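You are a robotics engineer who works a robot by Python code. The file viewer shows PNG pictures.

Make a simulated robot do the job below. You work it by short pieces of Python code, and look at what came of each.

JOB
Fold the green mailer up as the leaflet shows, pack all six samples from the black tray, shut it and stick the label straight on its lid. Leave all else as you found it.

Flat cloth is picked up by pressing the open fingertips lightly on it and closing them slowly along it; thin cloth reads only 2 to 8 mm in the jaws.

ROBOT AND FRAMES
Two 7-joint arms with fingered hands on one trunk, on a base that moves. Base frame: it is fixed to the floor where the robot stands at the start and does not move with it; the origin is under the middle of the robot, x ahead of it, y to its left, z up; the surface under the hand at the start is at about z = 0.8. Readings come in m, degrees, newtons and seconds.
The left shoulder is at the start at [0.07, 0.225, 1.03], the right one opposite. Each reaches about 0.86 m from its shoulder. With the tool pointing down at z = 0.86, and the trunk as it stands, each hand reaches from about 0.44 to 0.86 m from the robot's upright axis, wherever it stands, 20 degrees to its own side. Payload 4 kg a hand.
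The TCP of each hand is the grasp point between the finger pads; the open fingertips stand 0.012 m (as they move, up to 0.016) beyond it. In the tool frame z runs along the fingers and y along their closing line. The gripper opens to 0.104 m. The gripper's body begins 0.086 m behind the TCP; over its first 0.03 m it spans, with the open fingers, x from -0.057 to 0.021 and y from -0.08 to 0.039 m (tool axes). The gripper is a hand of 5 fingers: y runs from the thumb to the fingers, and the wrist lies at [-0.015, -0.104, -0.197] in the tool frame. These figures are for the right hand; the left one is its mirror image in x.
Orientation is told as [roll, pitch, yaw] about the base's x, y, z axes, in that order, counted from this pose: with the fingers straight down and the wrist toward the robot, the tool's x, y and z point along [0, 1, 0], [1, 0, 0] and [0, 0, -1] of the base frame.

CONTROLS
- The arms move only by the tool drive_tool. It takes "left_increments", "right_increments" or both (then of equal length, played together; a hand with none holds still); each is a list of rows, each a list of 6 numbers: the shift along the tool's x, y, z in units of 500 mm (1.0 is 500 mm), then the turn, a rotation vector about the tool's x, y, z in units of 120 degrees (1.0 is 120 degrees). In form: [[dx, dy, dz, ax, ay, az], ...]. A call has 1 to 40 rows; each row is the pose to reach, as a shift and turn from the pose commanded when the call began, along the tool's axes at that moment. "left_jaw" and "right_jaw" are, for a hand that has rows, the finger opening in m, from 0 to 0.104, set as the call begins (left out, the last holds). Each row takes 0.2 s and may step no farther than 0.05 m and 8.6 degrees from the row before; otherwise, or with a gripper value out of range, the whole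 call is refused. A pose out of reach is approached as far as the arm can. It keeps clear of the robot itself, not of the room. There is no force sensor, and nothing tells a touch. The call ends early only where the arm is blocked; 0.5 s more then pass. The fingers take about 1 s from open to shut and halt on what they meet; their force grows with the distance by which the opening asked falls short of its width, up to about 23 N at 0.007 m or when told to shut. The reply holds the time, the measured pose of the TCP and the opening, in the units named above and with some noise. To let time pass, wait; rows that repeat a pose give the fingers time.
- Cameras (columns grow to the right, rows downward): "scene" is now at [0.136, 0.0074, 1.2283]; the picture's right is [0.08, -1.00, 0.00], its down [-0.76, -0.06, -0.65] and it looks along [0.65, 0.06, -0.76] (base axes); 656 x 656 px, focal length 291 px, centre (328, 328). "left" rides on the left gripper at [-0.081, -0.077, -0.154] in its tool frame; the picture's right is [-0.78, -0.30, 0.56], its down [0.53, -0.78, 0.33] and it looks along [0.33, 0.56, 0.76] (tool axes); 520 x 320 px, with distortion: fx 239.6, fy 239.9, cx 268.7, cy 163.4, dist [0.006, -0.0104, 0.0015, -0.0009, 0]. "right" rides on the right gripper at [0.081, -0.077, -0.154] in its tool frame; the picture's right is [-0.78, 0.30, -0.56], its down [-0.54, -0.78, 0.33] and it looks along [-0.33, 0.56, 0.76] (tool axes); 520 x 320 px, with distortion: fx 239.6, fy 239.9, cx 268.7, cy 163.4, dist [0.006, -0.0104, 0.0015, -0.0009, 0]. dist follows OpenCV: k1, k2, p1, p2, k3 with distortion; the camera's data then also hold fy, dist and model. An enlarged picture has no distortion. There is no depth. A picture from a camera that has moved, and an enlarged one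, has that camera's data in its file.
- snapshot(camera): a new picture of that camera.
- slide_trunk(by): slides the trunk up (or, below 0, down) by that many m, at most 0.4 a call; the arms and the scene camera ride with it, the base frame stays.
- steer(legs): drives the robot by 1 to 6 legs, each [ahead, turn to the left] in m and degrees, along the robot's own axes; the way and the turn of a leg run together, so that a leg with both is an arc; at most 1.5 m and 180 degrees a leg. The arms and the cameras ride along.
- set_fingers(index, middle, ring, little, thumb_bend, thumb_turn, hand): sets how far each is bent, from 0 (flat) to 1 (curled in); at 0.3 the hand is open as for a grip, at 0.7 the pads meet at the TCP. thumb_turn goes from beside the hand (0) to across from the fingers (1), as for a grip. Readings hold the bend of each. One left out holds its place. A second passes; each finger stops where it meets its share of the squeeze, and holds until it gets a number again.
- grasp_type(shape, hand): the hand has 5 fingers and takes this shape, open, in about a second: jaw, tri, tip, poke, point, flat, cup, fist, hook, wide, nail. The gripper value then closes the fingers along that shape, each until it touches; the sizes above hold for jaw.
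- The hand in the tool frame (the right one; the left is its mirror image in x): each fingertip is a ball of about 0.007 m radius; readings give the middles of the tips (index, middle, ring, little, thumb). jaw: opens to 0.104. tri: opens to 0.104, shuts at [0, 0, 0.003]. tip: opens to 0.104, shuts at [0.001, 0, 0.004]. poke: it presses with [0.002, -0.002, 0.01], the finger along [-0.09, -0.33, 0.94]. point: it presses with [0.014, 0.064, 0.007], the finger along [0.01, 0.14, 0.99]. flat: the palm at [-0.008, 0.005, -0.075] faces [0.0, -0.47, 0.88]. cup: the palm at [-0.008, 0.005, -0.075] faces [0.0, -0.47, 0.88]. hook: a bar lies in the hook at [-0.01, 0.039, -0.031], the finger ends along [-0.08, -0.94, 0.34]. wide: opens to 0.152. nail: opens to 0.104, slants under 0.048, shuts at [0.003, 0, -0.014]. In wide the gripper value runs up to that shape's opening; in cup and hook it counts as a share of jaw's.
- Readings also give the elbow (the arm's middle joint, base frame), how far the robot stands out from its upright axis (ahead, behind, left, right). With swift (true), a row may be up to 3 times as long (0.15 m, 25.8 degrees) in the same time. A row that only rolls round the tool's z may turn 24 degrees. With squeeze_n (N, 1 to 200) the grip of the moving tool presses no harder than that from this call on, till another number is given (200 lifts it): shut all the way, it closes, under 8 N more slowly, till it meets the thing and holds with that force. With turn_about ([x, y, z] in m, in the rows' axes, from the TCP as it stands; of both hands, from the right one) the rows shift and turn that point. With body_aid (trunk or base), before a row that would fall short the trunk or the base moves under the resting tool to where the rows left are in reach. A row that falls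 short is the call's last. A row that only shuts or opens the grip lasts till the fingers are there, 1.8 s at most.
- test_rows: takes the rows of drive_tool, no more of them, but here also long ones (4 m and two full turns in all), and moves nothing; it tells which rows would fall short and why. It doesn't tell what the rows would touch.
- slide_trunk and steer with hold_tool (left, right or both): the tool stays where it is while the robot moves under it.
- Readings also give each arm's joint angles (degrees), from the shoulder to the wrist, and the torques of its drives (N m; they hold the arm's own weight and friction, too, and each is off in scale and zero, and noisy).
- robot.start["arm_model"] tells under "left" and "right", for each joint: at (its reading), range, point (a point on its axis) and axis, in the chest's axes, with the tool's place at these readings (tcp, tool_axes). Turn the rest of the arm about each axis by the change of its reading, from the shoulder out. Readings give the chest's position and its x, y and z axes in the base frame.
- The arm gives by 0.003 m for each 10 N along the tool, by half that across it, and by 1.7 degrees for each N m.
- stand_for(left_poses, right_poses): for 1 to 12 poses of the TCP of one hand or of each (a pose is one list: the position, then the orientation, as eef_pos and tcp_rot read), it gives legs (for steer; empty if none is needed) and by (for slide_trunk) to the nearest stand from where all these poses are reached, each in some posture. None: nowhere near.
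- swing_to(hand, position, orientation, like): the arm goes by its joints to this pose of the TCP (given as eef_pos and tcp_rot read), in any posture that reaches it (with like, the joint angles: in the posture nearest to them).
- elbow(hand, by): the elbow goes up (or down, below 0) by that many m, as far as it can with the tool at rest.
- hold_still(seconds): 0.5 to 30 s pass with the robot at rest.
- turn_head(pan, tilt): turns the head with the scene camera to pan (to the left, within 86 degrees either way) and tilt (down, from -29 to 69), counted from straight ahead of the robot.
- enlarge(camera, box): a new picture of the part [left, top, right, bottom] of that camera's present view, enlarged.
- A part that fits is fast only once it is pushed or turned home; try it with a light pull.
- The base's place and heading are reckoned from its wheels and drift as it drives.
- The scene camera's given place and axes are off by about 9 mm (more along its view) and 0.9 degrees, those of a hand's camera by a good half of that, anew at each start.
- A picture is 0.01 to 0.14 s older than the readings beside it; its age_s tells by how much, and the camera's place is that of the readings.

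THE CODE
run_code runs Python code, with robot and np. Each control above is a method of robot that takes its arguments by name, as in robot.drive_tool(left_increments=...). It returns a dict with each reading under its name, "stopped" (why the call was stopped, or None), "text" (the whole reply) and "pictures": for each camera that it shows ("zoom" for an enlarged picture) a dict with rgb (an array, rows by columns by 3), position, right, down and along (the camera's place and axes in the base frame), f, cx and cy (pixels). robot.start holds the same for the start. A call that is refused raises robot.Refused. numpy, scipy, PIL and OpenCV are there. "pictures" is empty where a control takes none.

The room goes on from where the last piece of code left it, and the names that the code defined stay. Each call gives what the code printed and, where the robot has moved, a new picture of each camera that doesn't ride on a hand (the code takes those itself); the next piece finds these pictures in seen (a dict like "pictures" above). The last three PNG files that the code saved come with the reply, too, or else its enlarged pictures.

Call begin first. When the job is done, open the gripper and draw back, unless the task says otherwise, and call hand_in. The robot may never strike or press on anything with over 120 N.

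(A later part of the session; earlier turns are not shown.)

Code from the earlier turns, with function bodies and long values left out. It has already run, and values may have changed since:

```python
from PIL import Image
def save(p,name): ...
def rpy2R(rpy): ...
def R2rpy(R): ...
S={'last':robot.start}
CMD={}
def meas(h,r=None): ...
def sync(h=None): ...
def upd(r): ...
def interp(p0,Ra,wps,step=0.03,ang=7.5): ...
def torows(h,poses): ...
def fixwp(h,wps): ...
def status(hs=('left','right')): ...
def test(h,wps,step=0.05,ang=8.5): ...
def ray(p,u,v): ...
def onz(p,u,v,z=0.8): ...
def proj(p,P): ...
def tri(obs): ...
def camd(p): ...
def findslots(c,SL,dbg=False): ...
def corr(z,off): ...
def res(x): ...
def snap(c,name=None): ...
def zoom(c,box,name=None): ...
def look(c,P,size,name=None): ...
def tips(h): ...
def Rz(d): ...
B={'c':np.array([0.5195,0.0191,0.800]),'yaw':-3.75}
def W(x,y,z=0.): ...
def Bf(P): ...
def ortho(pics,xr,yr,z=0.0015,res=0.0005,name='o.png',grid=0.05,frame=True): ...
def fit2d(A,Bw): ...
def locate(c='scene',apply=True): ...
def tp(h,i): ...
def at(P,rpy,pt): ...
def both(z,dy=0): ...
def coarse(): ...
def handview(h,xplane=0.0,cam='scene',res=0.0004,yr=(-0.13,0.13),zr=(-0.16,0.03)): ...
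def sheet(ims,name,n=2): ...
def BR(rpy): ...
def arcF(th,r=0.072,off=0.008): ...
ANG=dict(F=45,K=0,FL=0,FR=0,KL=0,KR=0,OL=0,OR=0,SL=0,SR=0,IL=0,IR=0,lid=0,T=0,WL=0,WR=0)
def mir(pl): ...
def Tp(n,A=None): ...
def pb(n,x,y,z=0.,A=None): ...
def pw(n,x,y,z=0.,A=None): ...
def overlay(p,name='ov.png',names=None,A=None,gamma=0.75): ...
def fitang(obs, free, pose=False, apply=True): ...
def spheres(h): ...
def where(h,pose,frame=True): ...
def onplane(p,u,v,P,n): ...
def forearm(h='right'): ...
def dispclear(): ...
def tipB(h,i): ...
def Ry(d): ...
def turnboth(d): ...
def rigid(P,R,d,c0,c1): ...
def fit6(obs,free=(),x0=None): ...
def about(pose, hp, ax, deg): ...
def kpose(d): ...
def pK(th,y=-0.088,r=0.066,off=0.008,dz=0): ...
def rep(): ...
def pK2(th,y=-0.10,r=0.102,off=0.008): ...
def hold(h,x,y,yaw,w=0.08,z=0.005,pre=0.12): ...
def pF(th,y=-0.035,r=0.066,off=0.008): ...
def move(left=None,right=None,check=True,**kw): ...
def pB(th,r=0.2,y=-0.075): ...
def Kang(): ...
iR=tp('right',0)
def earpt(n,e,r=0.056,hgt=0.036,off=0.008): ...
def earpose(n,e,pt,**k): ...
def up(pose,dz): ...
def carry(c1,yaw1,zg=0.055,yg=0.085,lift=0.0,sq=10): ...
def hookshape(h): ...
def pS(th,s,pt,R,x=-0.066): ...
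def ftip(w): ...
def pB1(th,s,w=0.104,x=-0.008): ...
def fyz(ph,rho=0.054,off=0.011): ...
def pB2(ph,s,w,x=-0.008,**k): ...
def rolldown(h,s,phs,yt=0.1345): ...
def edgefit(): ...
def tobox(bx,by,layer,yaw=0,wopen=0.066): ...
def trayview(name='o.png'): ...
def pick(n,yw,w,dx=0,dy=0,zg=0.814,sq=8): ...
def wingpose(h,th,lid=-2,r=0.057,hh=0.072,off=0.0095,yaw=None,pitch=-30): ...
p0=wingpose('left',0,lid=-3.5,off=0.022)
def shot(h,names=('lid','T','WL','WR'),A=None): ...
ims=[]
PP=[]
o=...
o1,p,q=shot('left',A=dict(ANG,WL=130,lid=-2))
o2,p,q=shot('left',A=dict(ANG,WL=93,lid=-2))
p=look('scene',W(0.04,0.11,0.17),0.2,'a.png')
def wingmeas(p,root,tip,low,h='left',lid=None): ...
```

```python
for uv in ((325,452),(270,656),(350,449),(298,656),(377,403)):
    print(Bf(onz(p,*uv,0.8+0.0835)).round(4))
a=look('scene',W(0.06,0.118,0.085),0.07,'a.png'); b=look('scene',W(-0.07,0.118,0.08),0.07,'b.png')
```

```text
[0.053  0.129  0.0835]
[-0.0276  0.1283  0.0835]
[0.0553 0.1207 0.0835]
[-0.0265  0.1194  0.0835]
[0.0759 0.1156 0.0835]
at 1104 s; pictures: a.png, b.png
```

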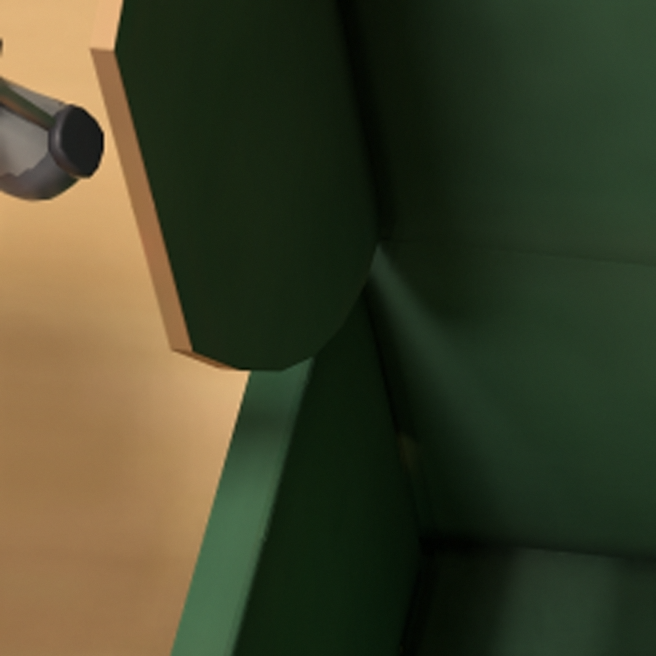

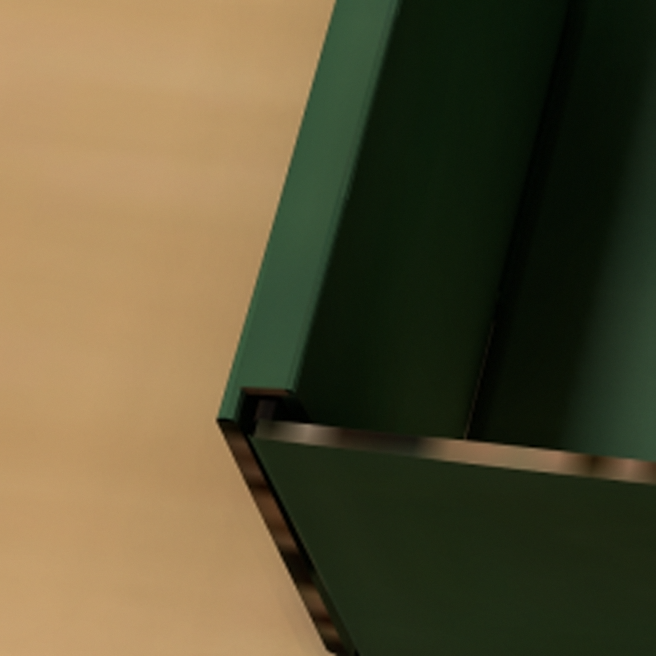

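```python
move(left=[wingpose('left',t,r=0.054) for t in list(np.arange(75,130,5))+[130,132,133.5]],step=0.008,quiet=True)
o1,p,q=shot('left',A=dict(ANG,WL=133.5,lid=-2))
move(left=[wingpose('left',t,r=0.054) for t in np.arange(128,69,-5)],step=0.008,quiet=True)
move(left=[CMD['left'][0]+[-0.03,0.06,0.02]],right=[W(-0.05,-0.035,0.13)],step=0.02,quiet=True)
move(right=[(W(-0.05,-0.20,0.16),BR([0,0,80])),(W(-0.02,-0.32,0.20),BR([0,-30,85]))],quiet=True)
ANG.update(WL=93.5,lid=-2)
o2,p,q=shot('left')
sheet([o1,o2],'z.png'); p=look('scene',W(0.04,0.11,0.17),0.2,'a.png'); status(); print(S['last']['right_elbow'])
```

```text
left pos [0.5188 0.435  0.9459] rpy [  0.1 -30.1 -84.1] err mm [-1.   0.7  1.1] deg 0.1 w 0.0 q [34.0, 72.0, -48.2, 89.6, 145.0, -68.4, -95.1]
right pos [ 0.4815 -0.1383  1.0021] rpy [  0.1 -29.9  84.2] err mm [0.4 1.4 2.1] deg 0.1 w 0.0971 q [37.8, 85.9, -53.9, 106.1, 153.6, -60.1, -93.9]
[0.1898, -0.4194, 1.1999]
at 1115 s; pictures: scene, z.png, a.png
```

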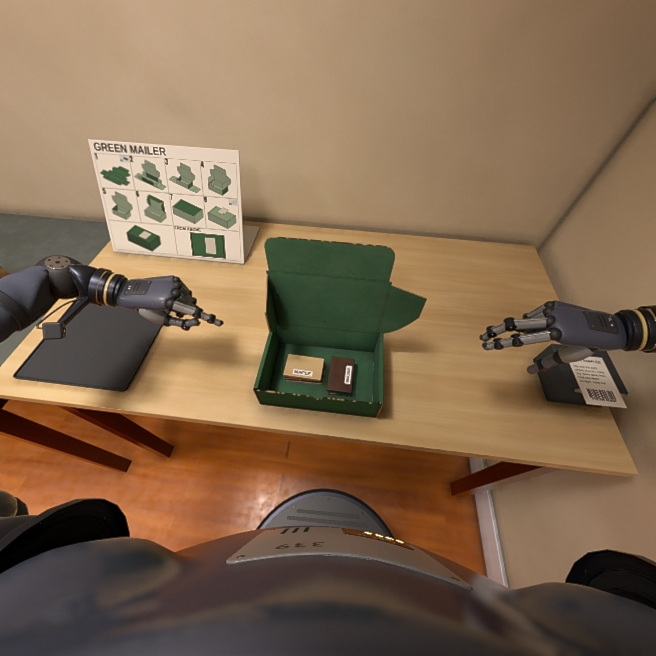

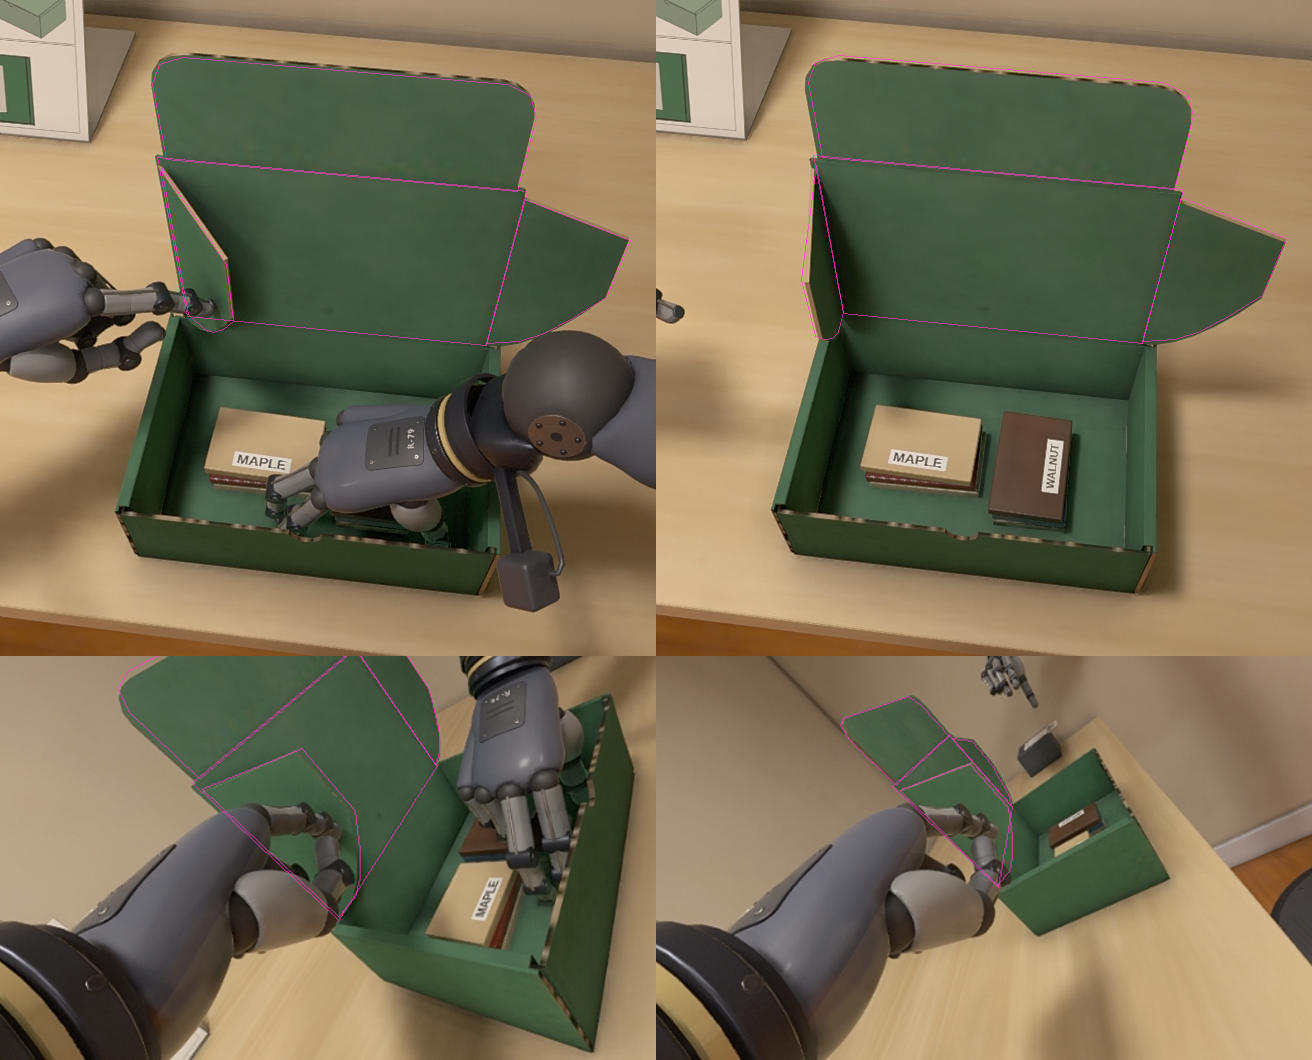

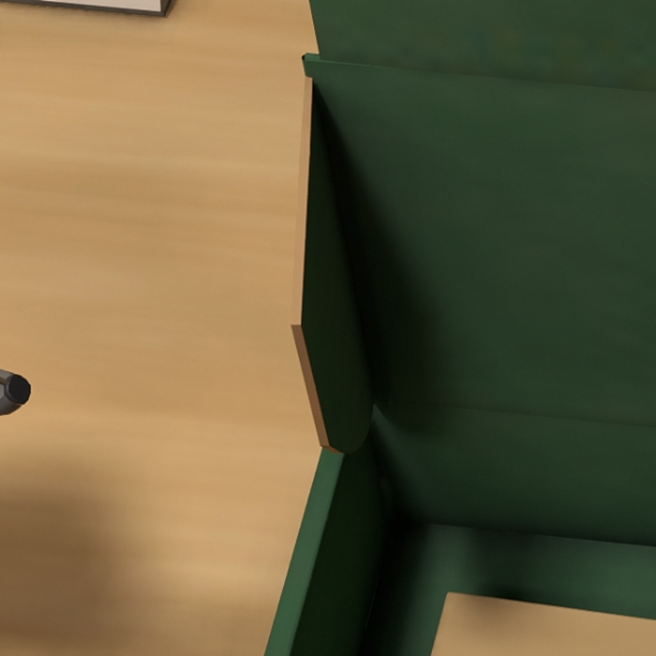

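```python
wingmeas(p,(313,78),(301,326),(330,446),lid=-1.5)
upd(robot.grasp_type(shape='tri',hand='left')); upd(robot.grasp_type(shape='point',hand='right'))
move(left=[(W(-0.10,0.24,0.16),BR([0,0,-40])),(W(-0.10,0.08,0.14),BR([0,0,0])),W(-0.04,0.028,0.12)],lj=0.022,squeeze_n=200,quiet=True)
move(left=[W(0.004,0.028,0.085),W(0.004,0.028,0.046)],step=0.015,quiet=True)
move(left=[W(0.004,0.028,0.034)],step=0.004)
print([tipB('left',i).round(4) for i in (0,1,4)])
iR=tp('right',0); print(iR)
p0=wingpose('right',0,lid=-2,off=0.022)
move(right=[(p0[0]+[0,-0.06,0.03],p0[1]),p0],step=0.02)
print(tipB('right',0),S['last']['right_elbow']); dispclear()
print(test('right',[wingpose('right',t) for t in range(0,140,10)])[:100])
o,p,q=shot('right'); o.save('z.png')
```

```text
[[0.0821, 0.1147, 0.2355], [0.0105, 0.1052, 0.2109], [0.0096, 0.1051, 0.1539]] [97.7 97.8]
Traceback (most recent call last):
  File "code148", line 3, in <module>
    move(left=[(W(-0.10,0.24,0.16),BR([0,0,-40])),(W(-0.10,0.08,0.14),BR([0,0,0])),W(-0.04,0.028,0.12)],lj=0.022,squeeze_n=200,quiet=True)
    ~~~~^^^^^^^^^^^^^^^^^^^^^^^^^^^^^^^^^^^^^^^^^^^^^^^^^^^^^^^^^^^^^^^^^^^^^^^^^^^^^^^^^^^^^^^^^^^^^^^^^^^^^^^^^^^^^^^^^^^^^^^^^^^^^^^^^^
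  File "code82", line 8, in move
    if 'every row is in reach' not in t: raise RuntimeError('unreachable: '+t.split('\n')[0])
                                         ^^^^^^^^^^^^^^^^^^^^^^^^^^^^^^^^^^^^^^^^^^^^^^^^^^^^
RuntimeError: unreachable: left hand would fall short: row 8, 9, 10, 11, 12, 13, 14 (row 8: joint 4 at its end (1 is at the shoulder); short by 0.018 m and 4.0 degrees; another posture of the arm reaches the last pose; with body_aid the robot looks for a place from which the rows are in reach)
at 1118 s; pictures: scene
```

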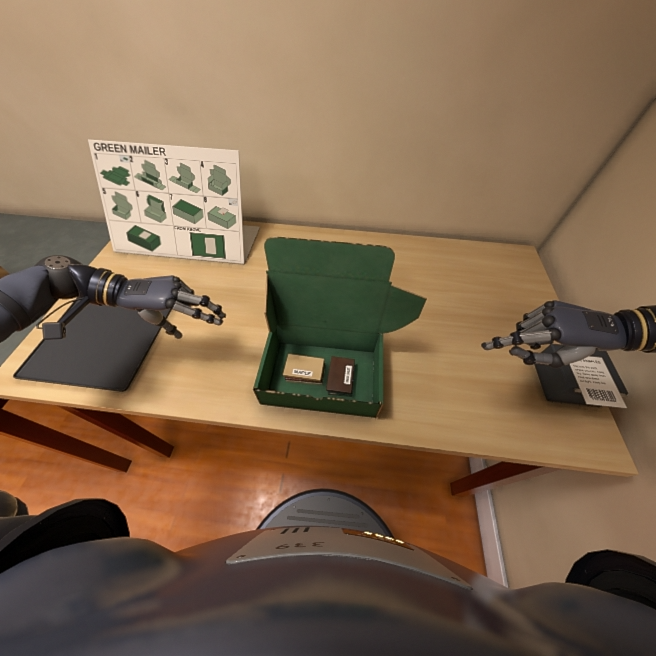

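```python
move(left=[CMD['left']]*2,lj=0.022,squeeze_n=200,quiet=True)
move(left=[(W(-0.02,0.25,0.12),BR([0,0,-40])),(W(-0.052,0.20,0.108),BR([0,0,-5])),(W(-0.052,0.028,0.108),BR([0,0,0]))],quiet=True)
move(left=[W(0.004,0.028,0.085),W(0.004,0.028,0.046)],step=0.015,quiet=True)
move(left=[W(0.004,0.028,0.034)],step=0.004)
print([tipB('left',i).round(4) for i in (0,1,4)])
iR=tp('right',0); print(iR)
p0=wingpose('right',0,lid=-2,off=0.022)
move(right=[(p0[0]+[0,-0.06,0.03],p0[1]),p0],step=0.02)
print(tipB('right',0),S['last']['right_elbow']); dispclear()
print(test('right',[wingpose('right',t) for t in range(0,140,10)])[:100])
o,p,q=shot('right'); o.save('z.png')
```

```text
left pos [0.5103 0.2064 0.8415] rpy [-0.2 -0.2 -0.6] err mm [ 1.  -1.5  7.5] deg 0.3 w 0.0214 q [35.6, 31.2, -69.6, 121.2, 9.3, -90.1, 71.6]
[array([0.0228, 0.0179, 0.0376]), array([0.0226, 0.0358, 0.0369]), array([-0.0142,  0.0274,  0.0389])]
[0.0142 0.0626 0.0011]
right pos [ 0.6274 -0.0478  0.9242] rpy [  0.  -29.8  94.2] err mm [ 0.7 -1.5  0.4] deg 0.2 w 0.0959 q [54.4, 45.2, -60.6, 66.5, 134.6, -75.2, -91.6]
[ 0.1063 -0.1728  0.1544] [0.3585, -0.3079, 1.0931]
forearm clear 0.15291816499464966 cam clear 0.17086092120745475 wrist [ 0.6561 -0.2343  1.0435] elbow [ 0.3585 -0.3079  1.0931]
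every row is in reach
right fingertips at the last pose, as now bent (base frame): [[0.538, 0.094, 0
at 1131 s; pictures: scene, z.png
```

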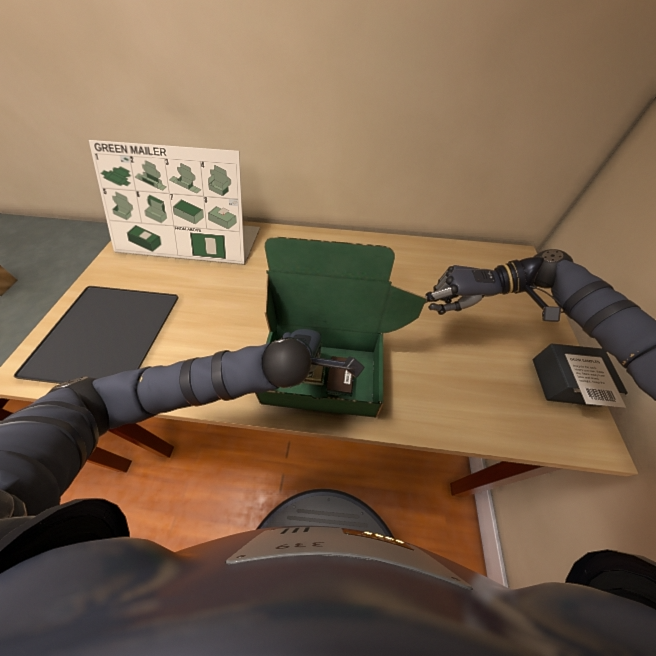

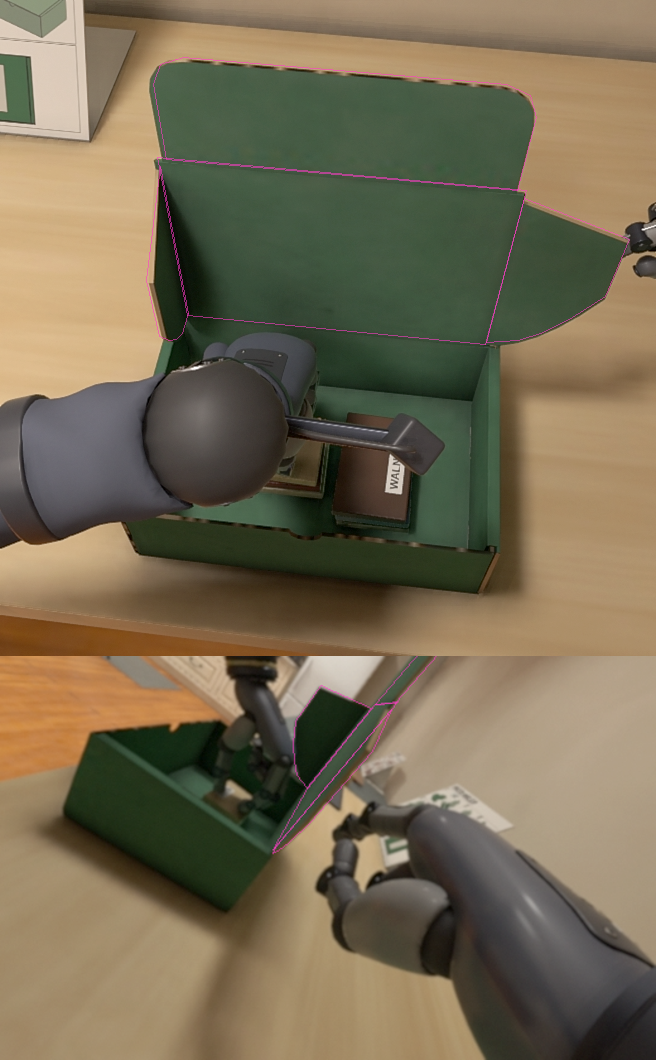

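```python
move(left=[W(0.004,0.028,0.037)],step=0.004,quiet=True)
ANG['WL']=97.7; ims=[]
for t0,t1 in ((0,50),(50,100),(100,125)):
    move(right=[wingpose('right',t,r=0.057 if t<90 else 0.054) for t in np.arange(t0,t1+1,5)],step=0.008,quiet=True)
    o,p,q=shot('right',A=dict(ANG,WR=t1,lid=-2)); ims.append(o)
sheet(ims,'z.png',3); status(); print(S['last']['right_elbow'])
```

```text
left pos [0.5102 0.2065 0.8415] rpy [-0.4 -0.1 -0.4] err mm [ 0.9 -1.4  4.5] deg 0.5 w 0.0233 q [36.5, 31.5, -70.5, 121.2, 9.8, -90.1, 72.5]
right pos [0.5148 0.0365 0.9288] rpy [  0.  -30.3  53.5] err mm [-1.6  0.6  2.5] deg 0.4 w 0.0959 q [23.6, 62.5, -52.3, 127.0, 45.6, -19.2, 9.8]
[0.2362, -0.3732, 1.0777]
at 1139 s; pictures: scene, z.png
```

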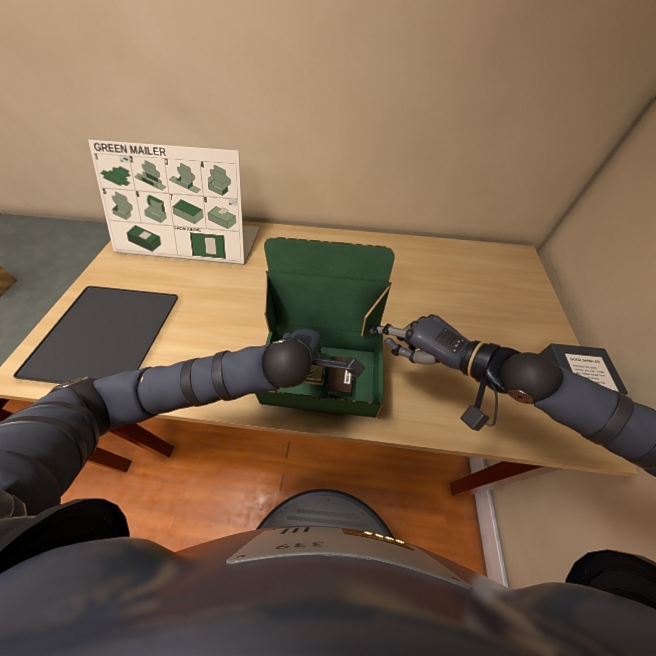

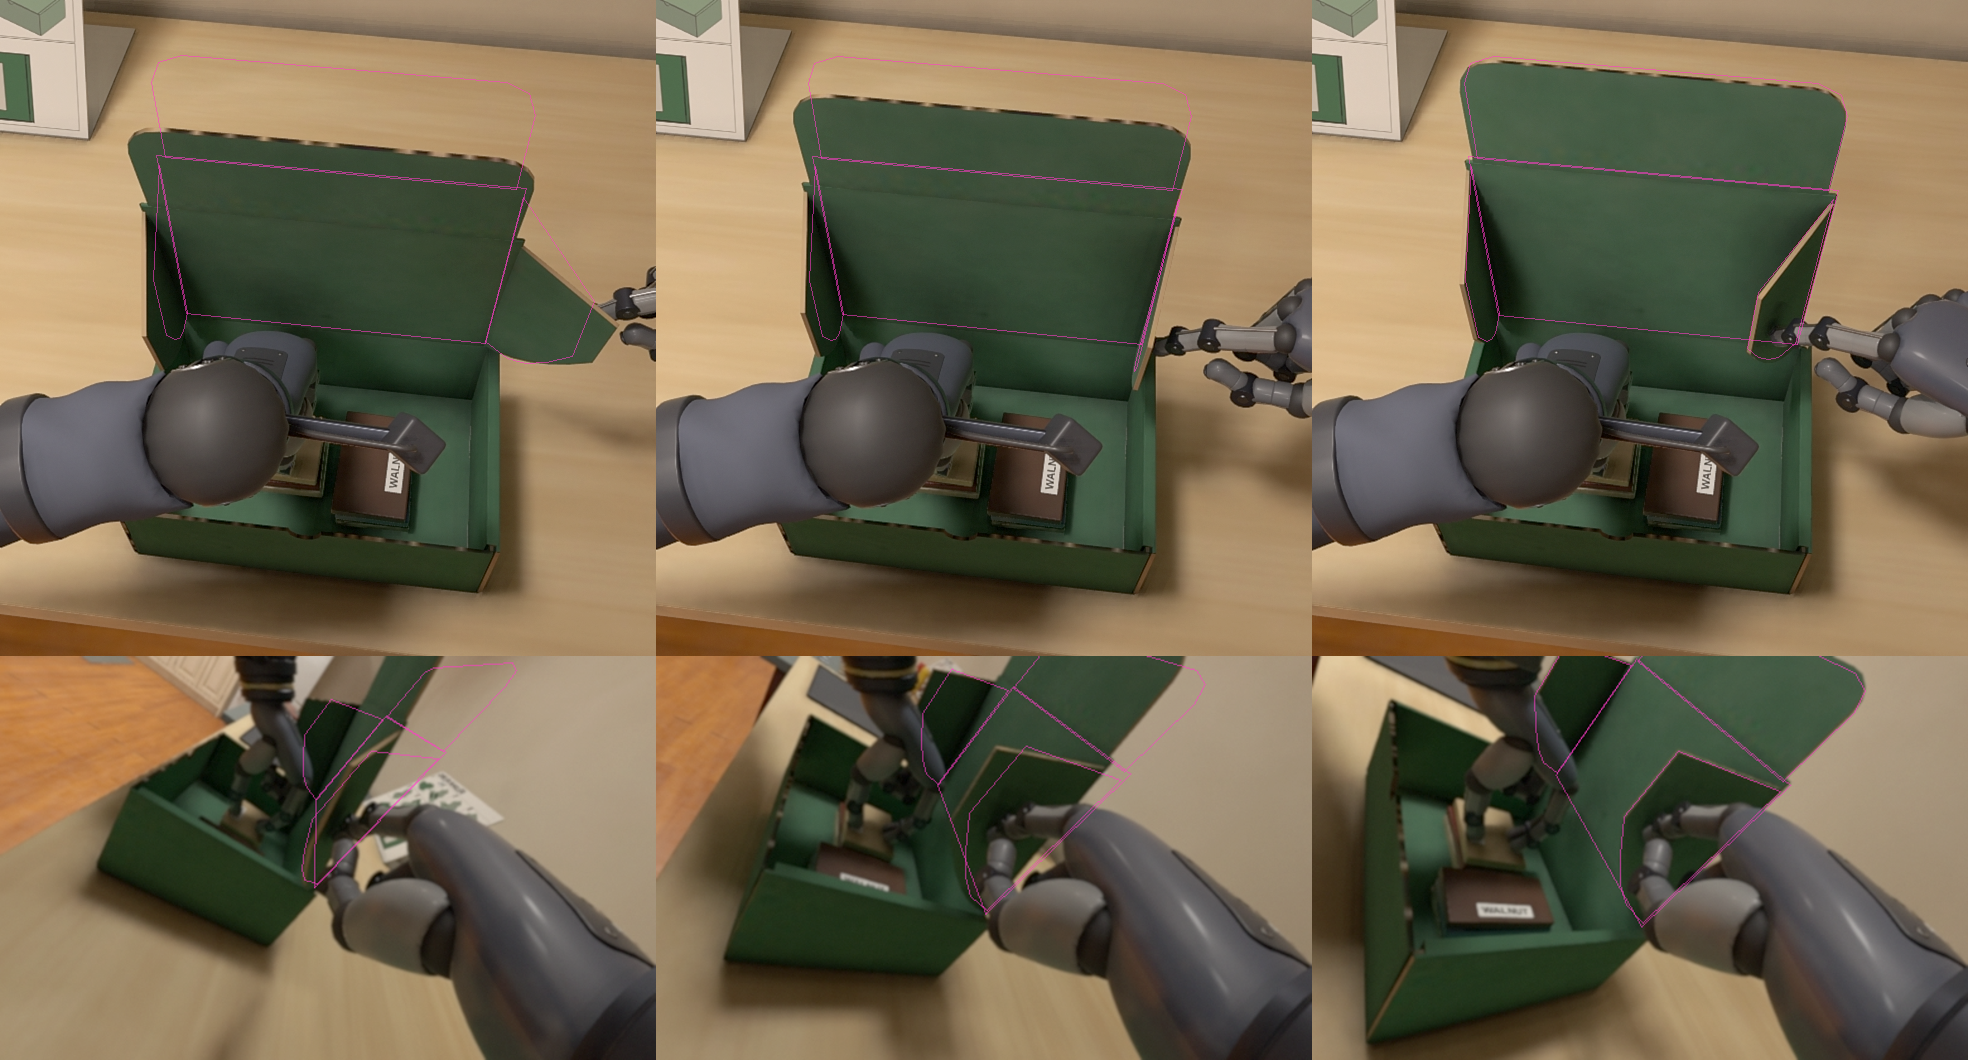

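```python
move(right=[wingpose('right',t,r=0.054) for t in (127.5,130)],step=0.004,quiet=True)
move(right=[wingpose('right',t,r=0.054) for t in np.arange(125,69,-5)],step=0.008,quiet=True)
p=look('scene',W(0.04,-0.11,0.17),0.2,'a.png'); print(S['last']['right_elbow'])
```

```text
[0.2816, -0.3683, 1.0981]
at 1142 s; pictures: scene, a.png
```

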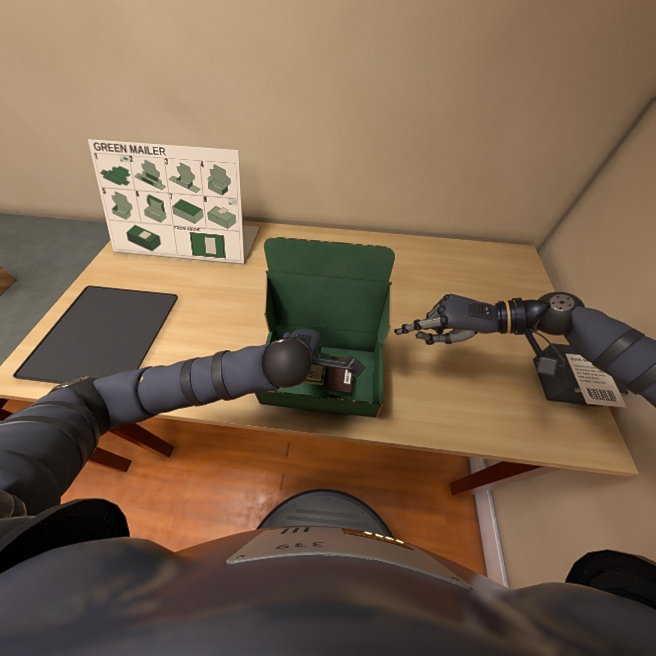

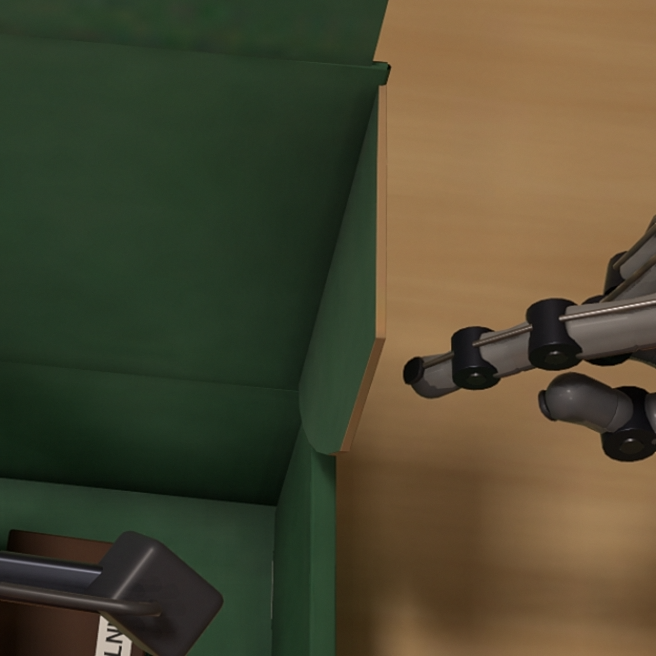

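```python
wingmeas(p,(378,87),(376,338),(341,450),h='right',lid=-1.5); wingmeas(p,(386,87),(385,338),(350,451),h='right',lid=-1.5)
for uv in ((312,460),(336,460),(309,656),(335,656)): print(Bf(onz(p,*uv,0.8+0.0835)).round(4),Bf(onz(p,*uv,0.8+0.086)).round(4))
print(where('right',meas('right'),False)); dispclear()
```

```text
[[0.0795, -0.1127, 0.2356], [0.0078, -0.1158, 0.211], [0.0075, -0.116, 0.1539]] [87.5 87.3]
[[0.0798, -0.115, 0.2356], [0.0081, -0.1183, 0.211], [0.0075, -0.1187, 0.1539]] [87.3 87. ]
[ 0.049  -0.1182  0.0835] [ 0.0474 -0.1178  0.086 ]
[ 0.05   -0.1265  0.0835] [ 0.0484 -0.1261  0.086 ]
[-0.0261 -0.1178  0.0835] [-0.0274 -0.1174  0.086 ]
[-0.0251 -0.1262  0.0835] [-0.0264 -0.1257  0.086 ]
{'wrist': array([ 0.543, -0.207,  1.045]), 'flange': array([ 0.55 , -0.142,  1.015]), 'cam': array([ 0.452, -0.153,  1.021]), 'palm': array([ 0.555, -0.091,  1.01 ]), 'palm2': array([ 0.56 , -0.045,  1.011])}
forearm clear 0.15783932429863984 cam clear 0.2036467295937805 wrist [ 0.5432 -0.2075  1.045 ] elbow [ 0.2816 -0.3683  1.0981]
at 1142 s; pictures: none, as the robot has not moved
```

```python
B['c']=B['c']+np.array([-0.0005,0.0008,0])
move(right=[wingpose('right',t,r=0.054) for t in list(np.arange(75,130,5))+[130,133,135]],step=0.008,quiet=True)
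move(right=[wingpose('right',t,r=0.054) for t in np.arange(130,69,-5)],step=0.008,quiet=True)
p=look('scene',W(0.04,-0.11,0.17),0.2,'a.png'); print(S['last']['right_elbow'])
```

```text
[0.281, -0.3664, 1.0999]
at 1149 s; pictures: scene, a.png
```

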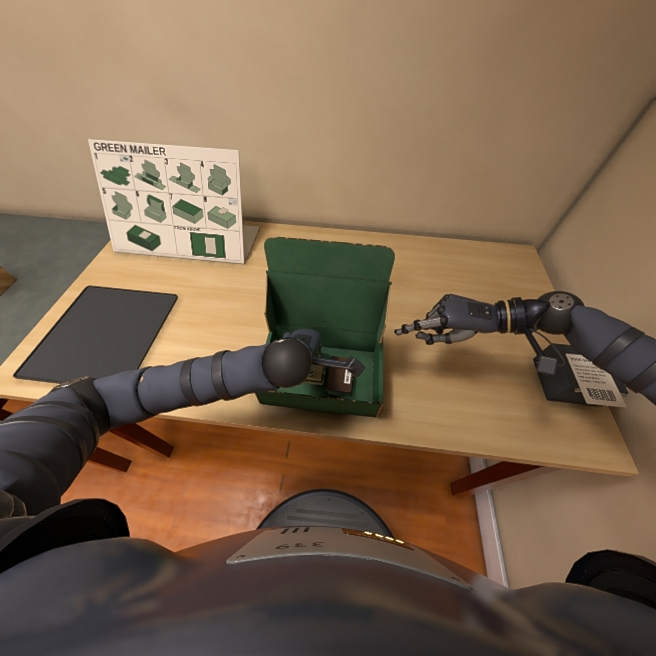

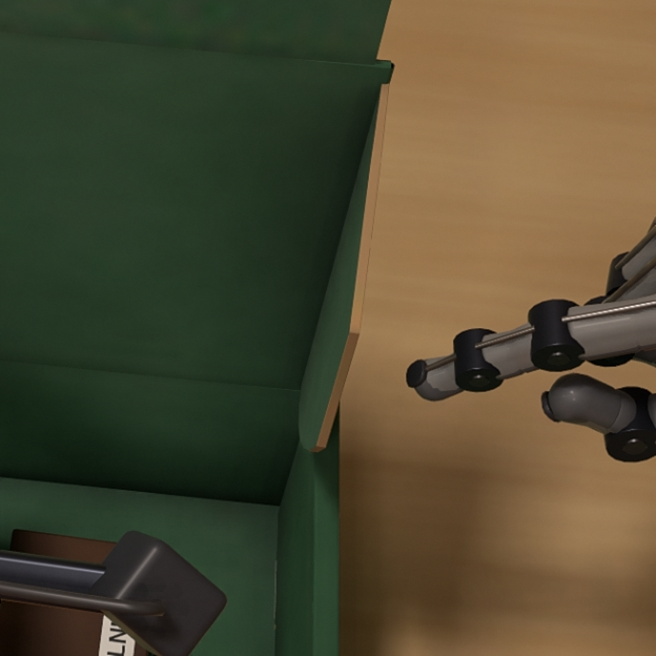

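```python
wingmeas(p,(381,85),(349,333),(316,447),h='right',lid=-1.5)
ANG.update(WR=93.5,lid=-1.5)
move(right=[CMD['right'][0]+[0,-0.04,0.05]],left=[W(0.004,0.028,0.085),W(-0.045,0.028,0.115)],step=0.02,quiet=True)
upd(robot.grasp_type(shape='point',hand='left')); upd(robot.grasp_type(shape='jaw',hand='right'))
iL=tp('left',0); mR=np.array([-0.011,0.059,0.004])
def backpose(hh,off=0.0085,lid=-1.5,y=-0.02):
    return at(pw('lid',0.163+hh,y,off,dict(ANG,lid=lid)),BR([0,-65,-20]),iL)
def tuckpose(th,lid=-1.5,r=0.058,off=0.0108,y=-0.02,rpy=(0,0,0)):
    return at(pw('T',0.3215+r,y,-off,dict(ANG,lid=lid,T=th)),BR(list(rpy)),mR)
print(test('left',[backpose(0.145,off=0.05),backpose(0.145),backpose(0.09)])[:250])
t0=tuckpose(0,off=0.022)
print(test('right',[(W(0.03,-0.24,0.26),BR([0,0,40])),(t0[0]+[0,-0.2,0.04],t0[1]),(t0[0]+[0,0,0.04],t0[1]),t0]+[tuckpose(t) for t in range(0,120,10)])[:250])
print(S['last']['right_fingertips'])
```

```text
[[0.0807, -0.1133, 0.2356], [0.0089, -0.1082, 0.2109], [0.008, -0.1082, 0.1539]] [94.1 94.1]
every row is in reach
left fingertips at the last pose, as now bent (base frame): [[0.58, 0.16, 0.973], [0.512, 0.211, 0.934], [0.511, 0.228, 0.934], [0.512, 0.24, 0.936], [0.543, 0.17, 0.956]]
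every row is in reach
right fingertips at the last pose, as now bent (base frame): [[0.531, 0.178, 1.034], [0.53, 0.161, 1.033], [0.53, 0.145, 1.036], [0.524, 0.129, 1.054], [0.413, 0.173, 1.035]]
[[0.0059, 0.0591, 0.0027], [-0.0102, 0.0499, 0.005], [-0.0285, 0.0527, 0.0024], [-0.0443, 0.0465, -0.014], [0.0005, -0.0557, 0.0027]]
at 1153 s; pictures: scene
```

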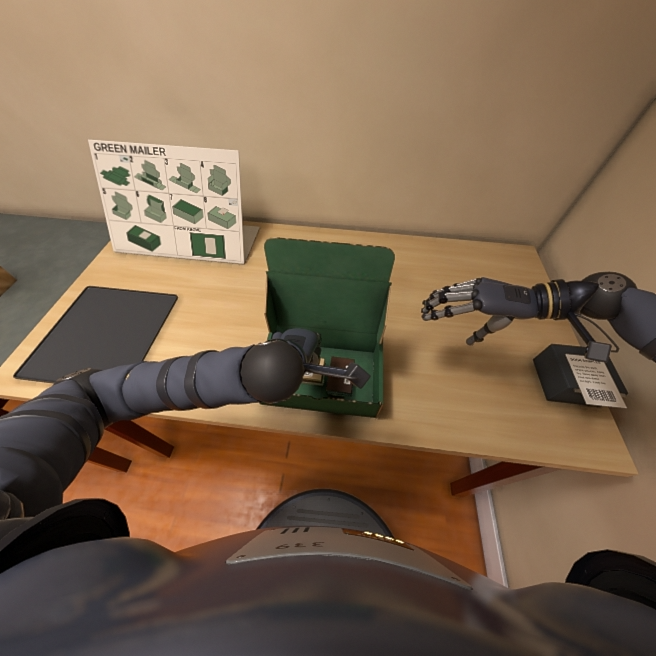

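```python
move(left=[backpose(0.145,off=0.05)],quiet=True)
iL=tp('left',0); print(iL)
move(left=[backpose(0.145,off=0.010)],step=0.01,quiet=True)
move(right=[(W(0.03,-0.24,0.26),BR([0,0,40])),(t0[0]+[0,-0.2,0.04],t0[1])],rj=0.104,quiet=True)
print(S['last']['right_elbow'],S['last']['right_fingertips'])
move(right=[(t0[0]+[0,0,0.04],t0[1])],quiet=True)
move(right=[t0],step=0.015)
print(tipB('left',0),[tipB('right',i).round(4) for i in range(5)],S['last']['right_elbow'],S['last']['left_elbow'])
def shot2(A=None,names=('lid','T','WL','WR','F')):
    p=look('scene',W(0.04,0.0,0.16),0.45); q=snap('left'); r=snap('right')
    out=Image.new('RGB',(656,656+808)); out.paste(overlay(p,None,names,A),(0,0)); out.paste(overlay(q,None,names,A).resize((656,404)),(0,656)); out.paste(overlay(r,None,names,A).resize((656,404)),(0,1060)); return out
shot2().save('z.png')
```

```text
[-0.0142  0.0627  0.0005]
[0.3831, -0.3213, 1.2345] [[0.0059, 0.0591, 0.0027], [-0.0109, 0.0591, 0.0038], [-0.0263, 0.0606, -0.0004], [-0.0428, 0.0556, -0.0191], [0.0004, -0.0589, 0.0008]]
right pos [0.557  0.1709 1.102 ] rpy [-0.1  0.  -0.7] err mm [ 3.  -0.3 -0.8] deg 0.1 w 0.0955 q [98.3, 14.8, -84.8, 110.9, 63.1, -98.3, 94.2]
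[ 0.0744 -0.0198  0.2278] [array([ 0.1117, -0.0034,  0.2993]), array([ 0.1117, -0.0202,  0.2982]), array([ 0.1132, -0.0356,  0.3024]), array([ 0.1082, -0.052 ,  0.3212]), array([-0.0063, -0.0089,  0.3012])] [0.4719, -0.1515, 1.2764] [0.2912, 0.5737, 1.0239]
at 1167 s; pictures: scene, z.png
```

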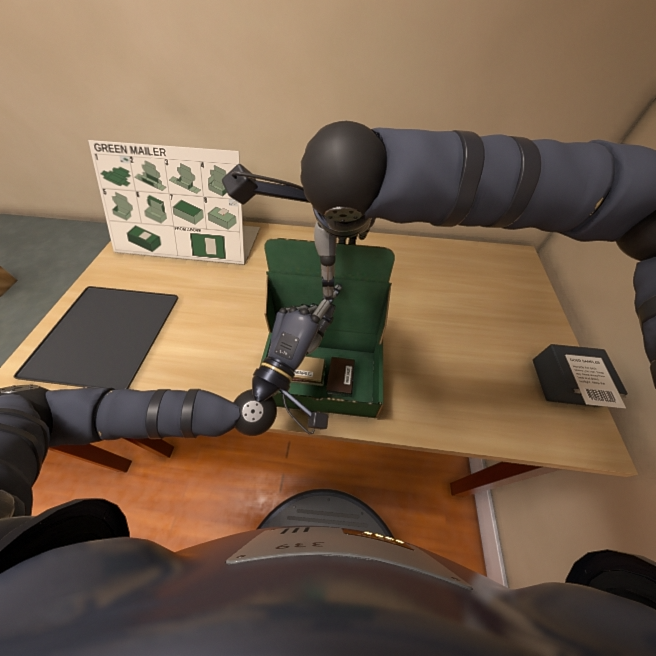

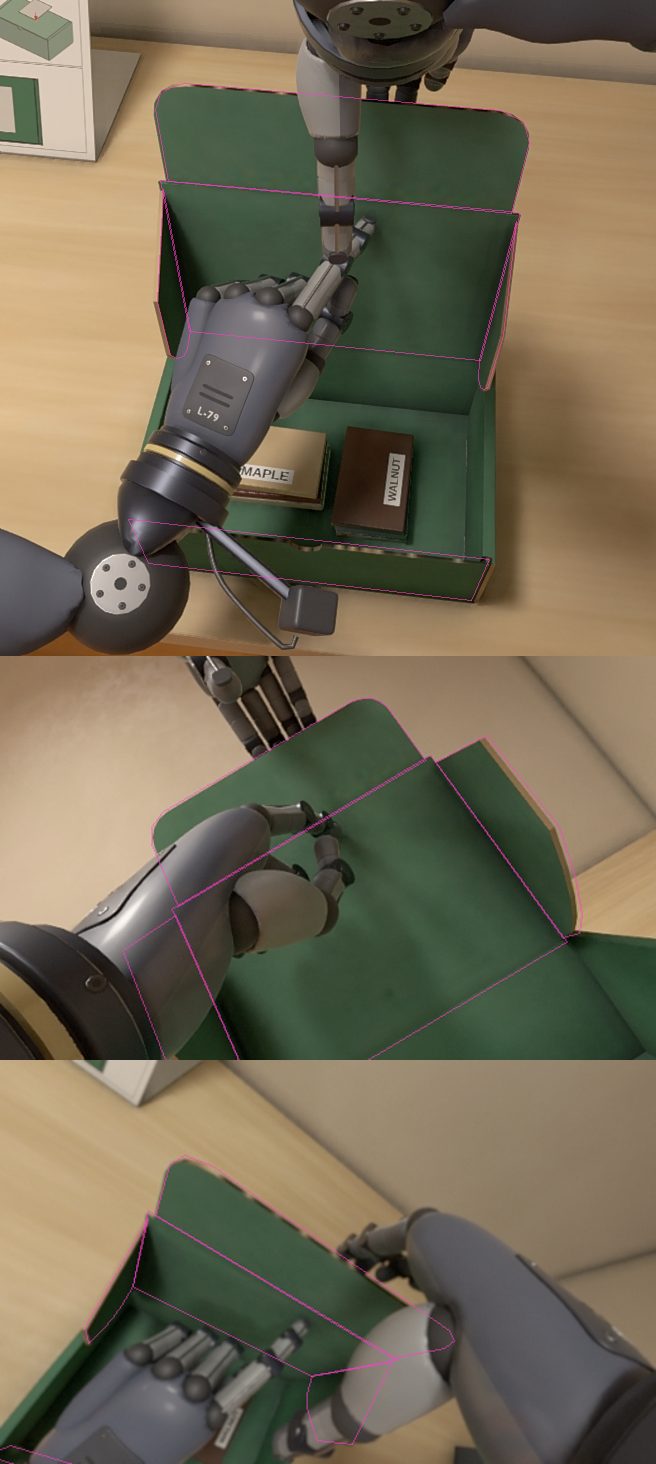

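```python
def hb(th): return np.interp(th,[0,50,110],[0.145,0.145,0.090])
ims=[]
for a,b in ((0,50),(50,85)):
    T=np.arange(a,b+1,5)
    if a==0: move(right=[tuckpose(0,lid=-0.5)],step=0.006,quiet=True)
    move(left=[backpose(hb(t),lid=-1) for t in T],right=[tuckpose(t,lid=-0.5) for t in T],step=0.02,quiet=True)
    ims.append(shot2(dict(ANG,T=b,lid=-0.5)))
sheet(ims,'z.png'); status()
```

```text
left pos [0.5573 0.1825 0.939 ] rpy [  0.7 -65.3 -21.7] err mm [-1.2 -0.2 -0.4] deg 0.6 w 0.096 q [33.8, 41.7, -88.4, 115.4, -75.5, -62.4, 111.3]
right pos [0.4726 0.1712 1.0643] rpy [-0.1 -0.7 -0.8] err mm [ 1.5 -1.   2.5] deg 0.7 w 0.095 q [102.8, 11.3, -93.0, 125.2, 66.0, -98.6, 114.3]
at 1177 s; pictures: scene, z.png
```

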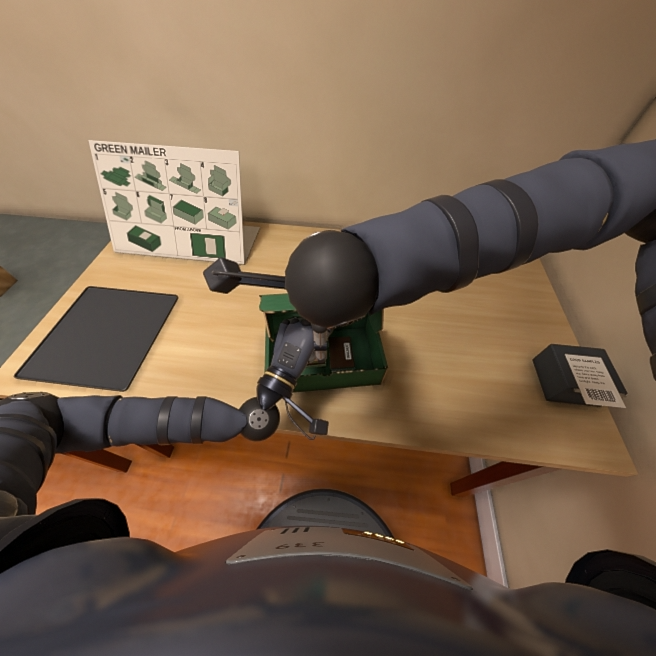

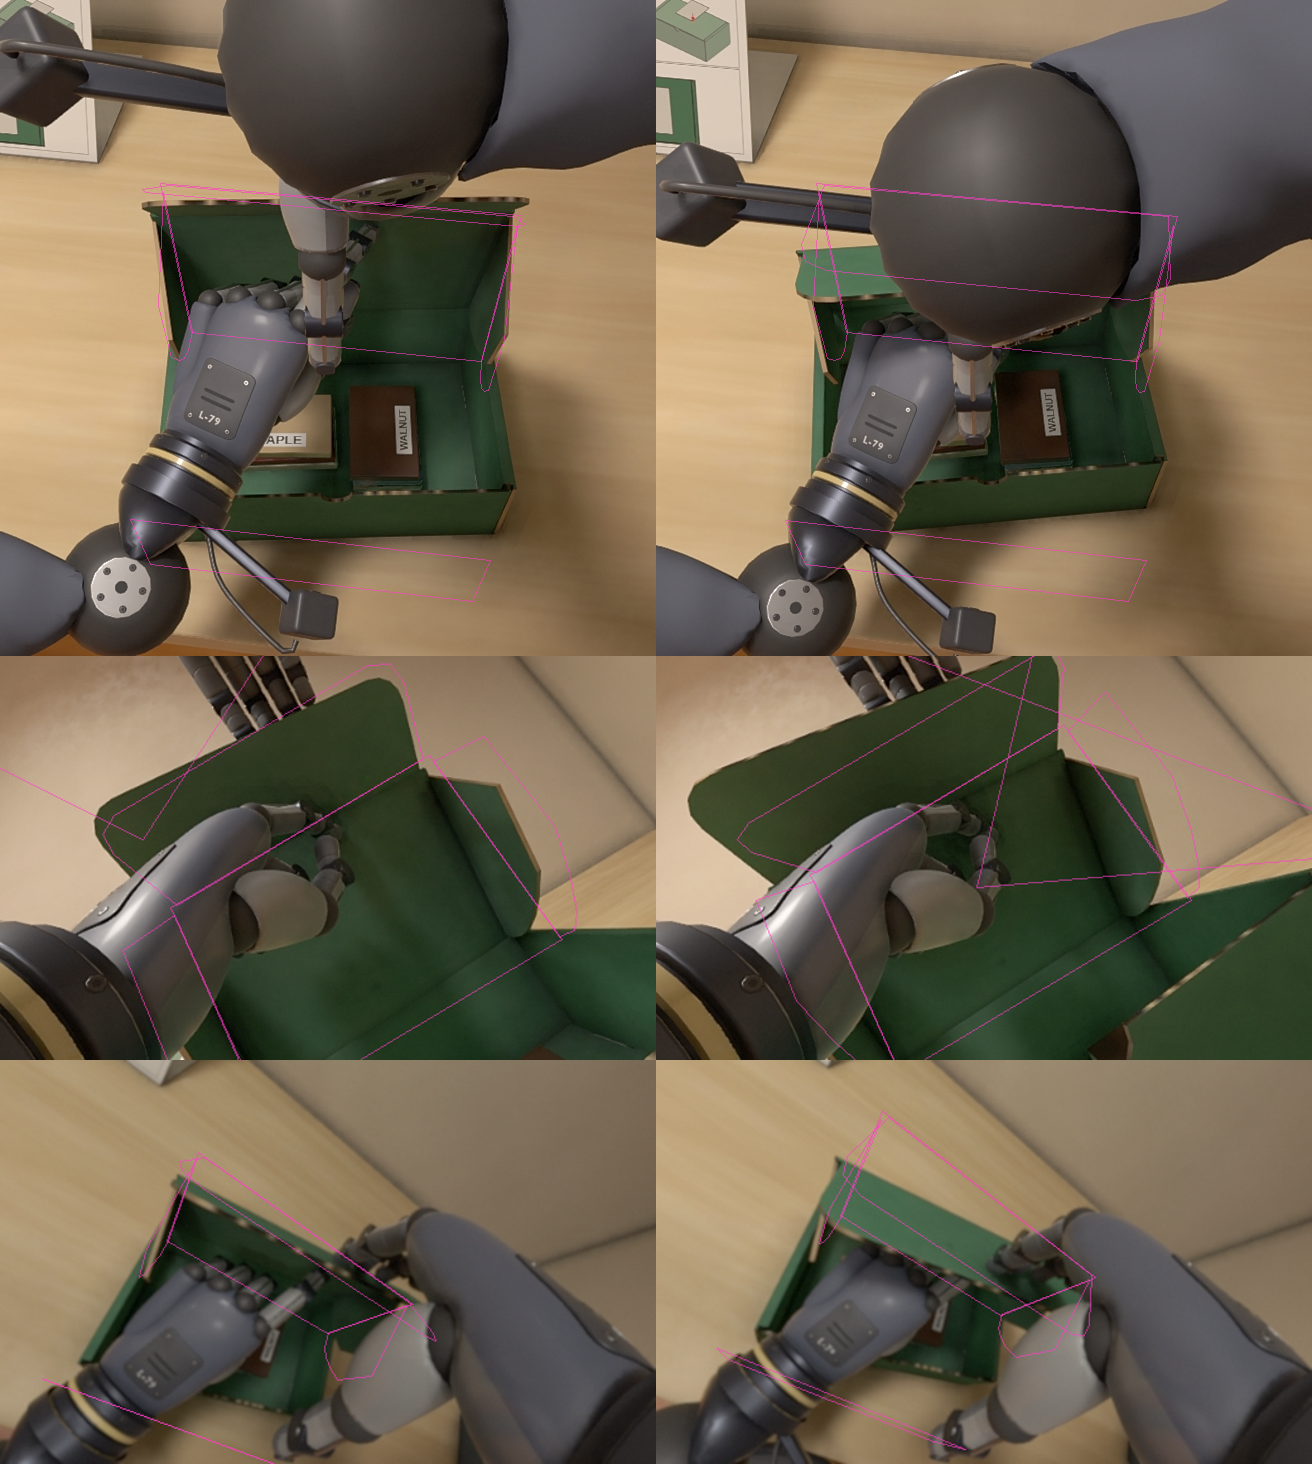

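```python
move(right=[CMD['right'][0]+[0.02,0,0.025],CMD['right'][0]+[0.055,0,0.08]],step=0.008,quiet=True)
move(left=[CMD['left'][0]+[-0.06,0.02,0.0]],step=0.015,quiet=True)
move(right=[([0.50,-0.10,1.12],[0,0,35])],quiet=True)
move(left=[([0.46,0.32,0.96],[0,-45,-50]),([0.50,0.46,0.98],[0,-30,-75])],quiet=True)
p=look('scene',W(0.07,0.0,0.12),0.42,'a.png'); q=look('left',W(0.07,0.0,0.12),0.4); Image.fromarray(q['rgb']).resize((1040,640),Image.LANCZOS).save('l.png'); status()
```

```text
Traceback (most recent call last):
  File "code157", line 4, in <module>
    move(left=[([0.46,0.32,0.96],[0,-45,-50]),([0.50,0.46,0.98],[0,-30,-75])],quiet=True)
    ~~~~^^^^^^^^^^^^^^^^^^^^^^^^^^^^^^^^^^^^^^^^^^^^^^^^^^^^^^^^^^^^^^^^^^^^^^^^^^^^^^^^^
  File "code82", line 8, in move
    if 'every row is in reach' not in t: raise RuntimeError('unreachable: '+t.split('\n')[0])
                                         ^^^^^^^^^^^^^^^^^^^^^^^^^^^^^^^^^^^^^^^^^^^^^^^^^^^^
RuntimeError: unreachable: left hand would fall short: row 6, 7, 8, 9 (row 6: joint 7 at its end (1 is at the shoulder); short by 0.037 m and 7.0 degrees; another posture of the arm reaches the last pose; with body_aid the robot looks for a place from which the rows are in reach)
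at 1186 s; pictures: scene
```

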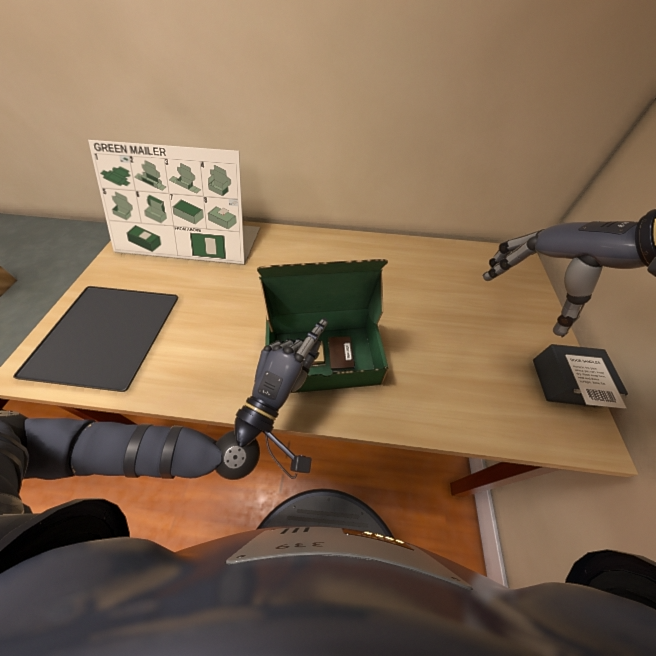

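```python
status()
for w in ([([0.49,0.23,0.93],[0,-30,-20]),([0.49,0.33,0.93],[0,-20,-25]),([0.50,0.46,0.98],[0,-20,-40]),([0.52,0.48,0.98],[0,-30,-75])],
          [([0.49,0.23,0.92],[0,-20,-10]),([0.49,0.33,0.92],[0,0,-10]),([0.50,0.46,0.96],[0,0,-40]),([0.52,0.48,0.98],[0,-30,-75])]):
    print(test('left',w)[:300])
p=look('scene',W(0.07,0.0,0.12),0.42,'a.png')
```

```text
left pos [0.4994 0.2024 0.9399] rpy [  0.4 -65.  -21.1] err mm [ 0.9 -0.3  0.5] deg 0.2 w 0.0 q [28.6, 47.4, -92.0, 123.0, -81.4, -67.2, 110.2]
right pos [ 0.4992 -0.1005  1.1219] rpy [ 0.1 -0.4 35.2] err mm [-0.8 -0.5  1.9] deg 0.5 w 0.0965 q [97.9, 79.3, -78.4, 131.9, 91.4, -68.2, 21.1]
every row is in reach
left fingertips at the last pose, as now bent (base frame): [[0.522, 0.424, 1.011], [0.521, 0.516, 1.026], [0.534, 0.525, 1.029], [0.545, 0.53, 1.033], [0.506, 0.462, 1.019]]
every row is in reach
left fingertips at the last pose, as now bent (base frame): [[0.522, 0.424, 1.011], [0.521, 0.516, 1.026], [0.534, 0.525, 1.029], [0.545, 0.53, 1.033], [0.506, 0.462, 1.019]]
at 1189 s; pictures: scene, a.png
```

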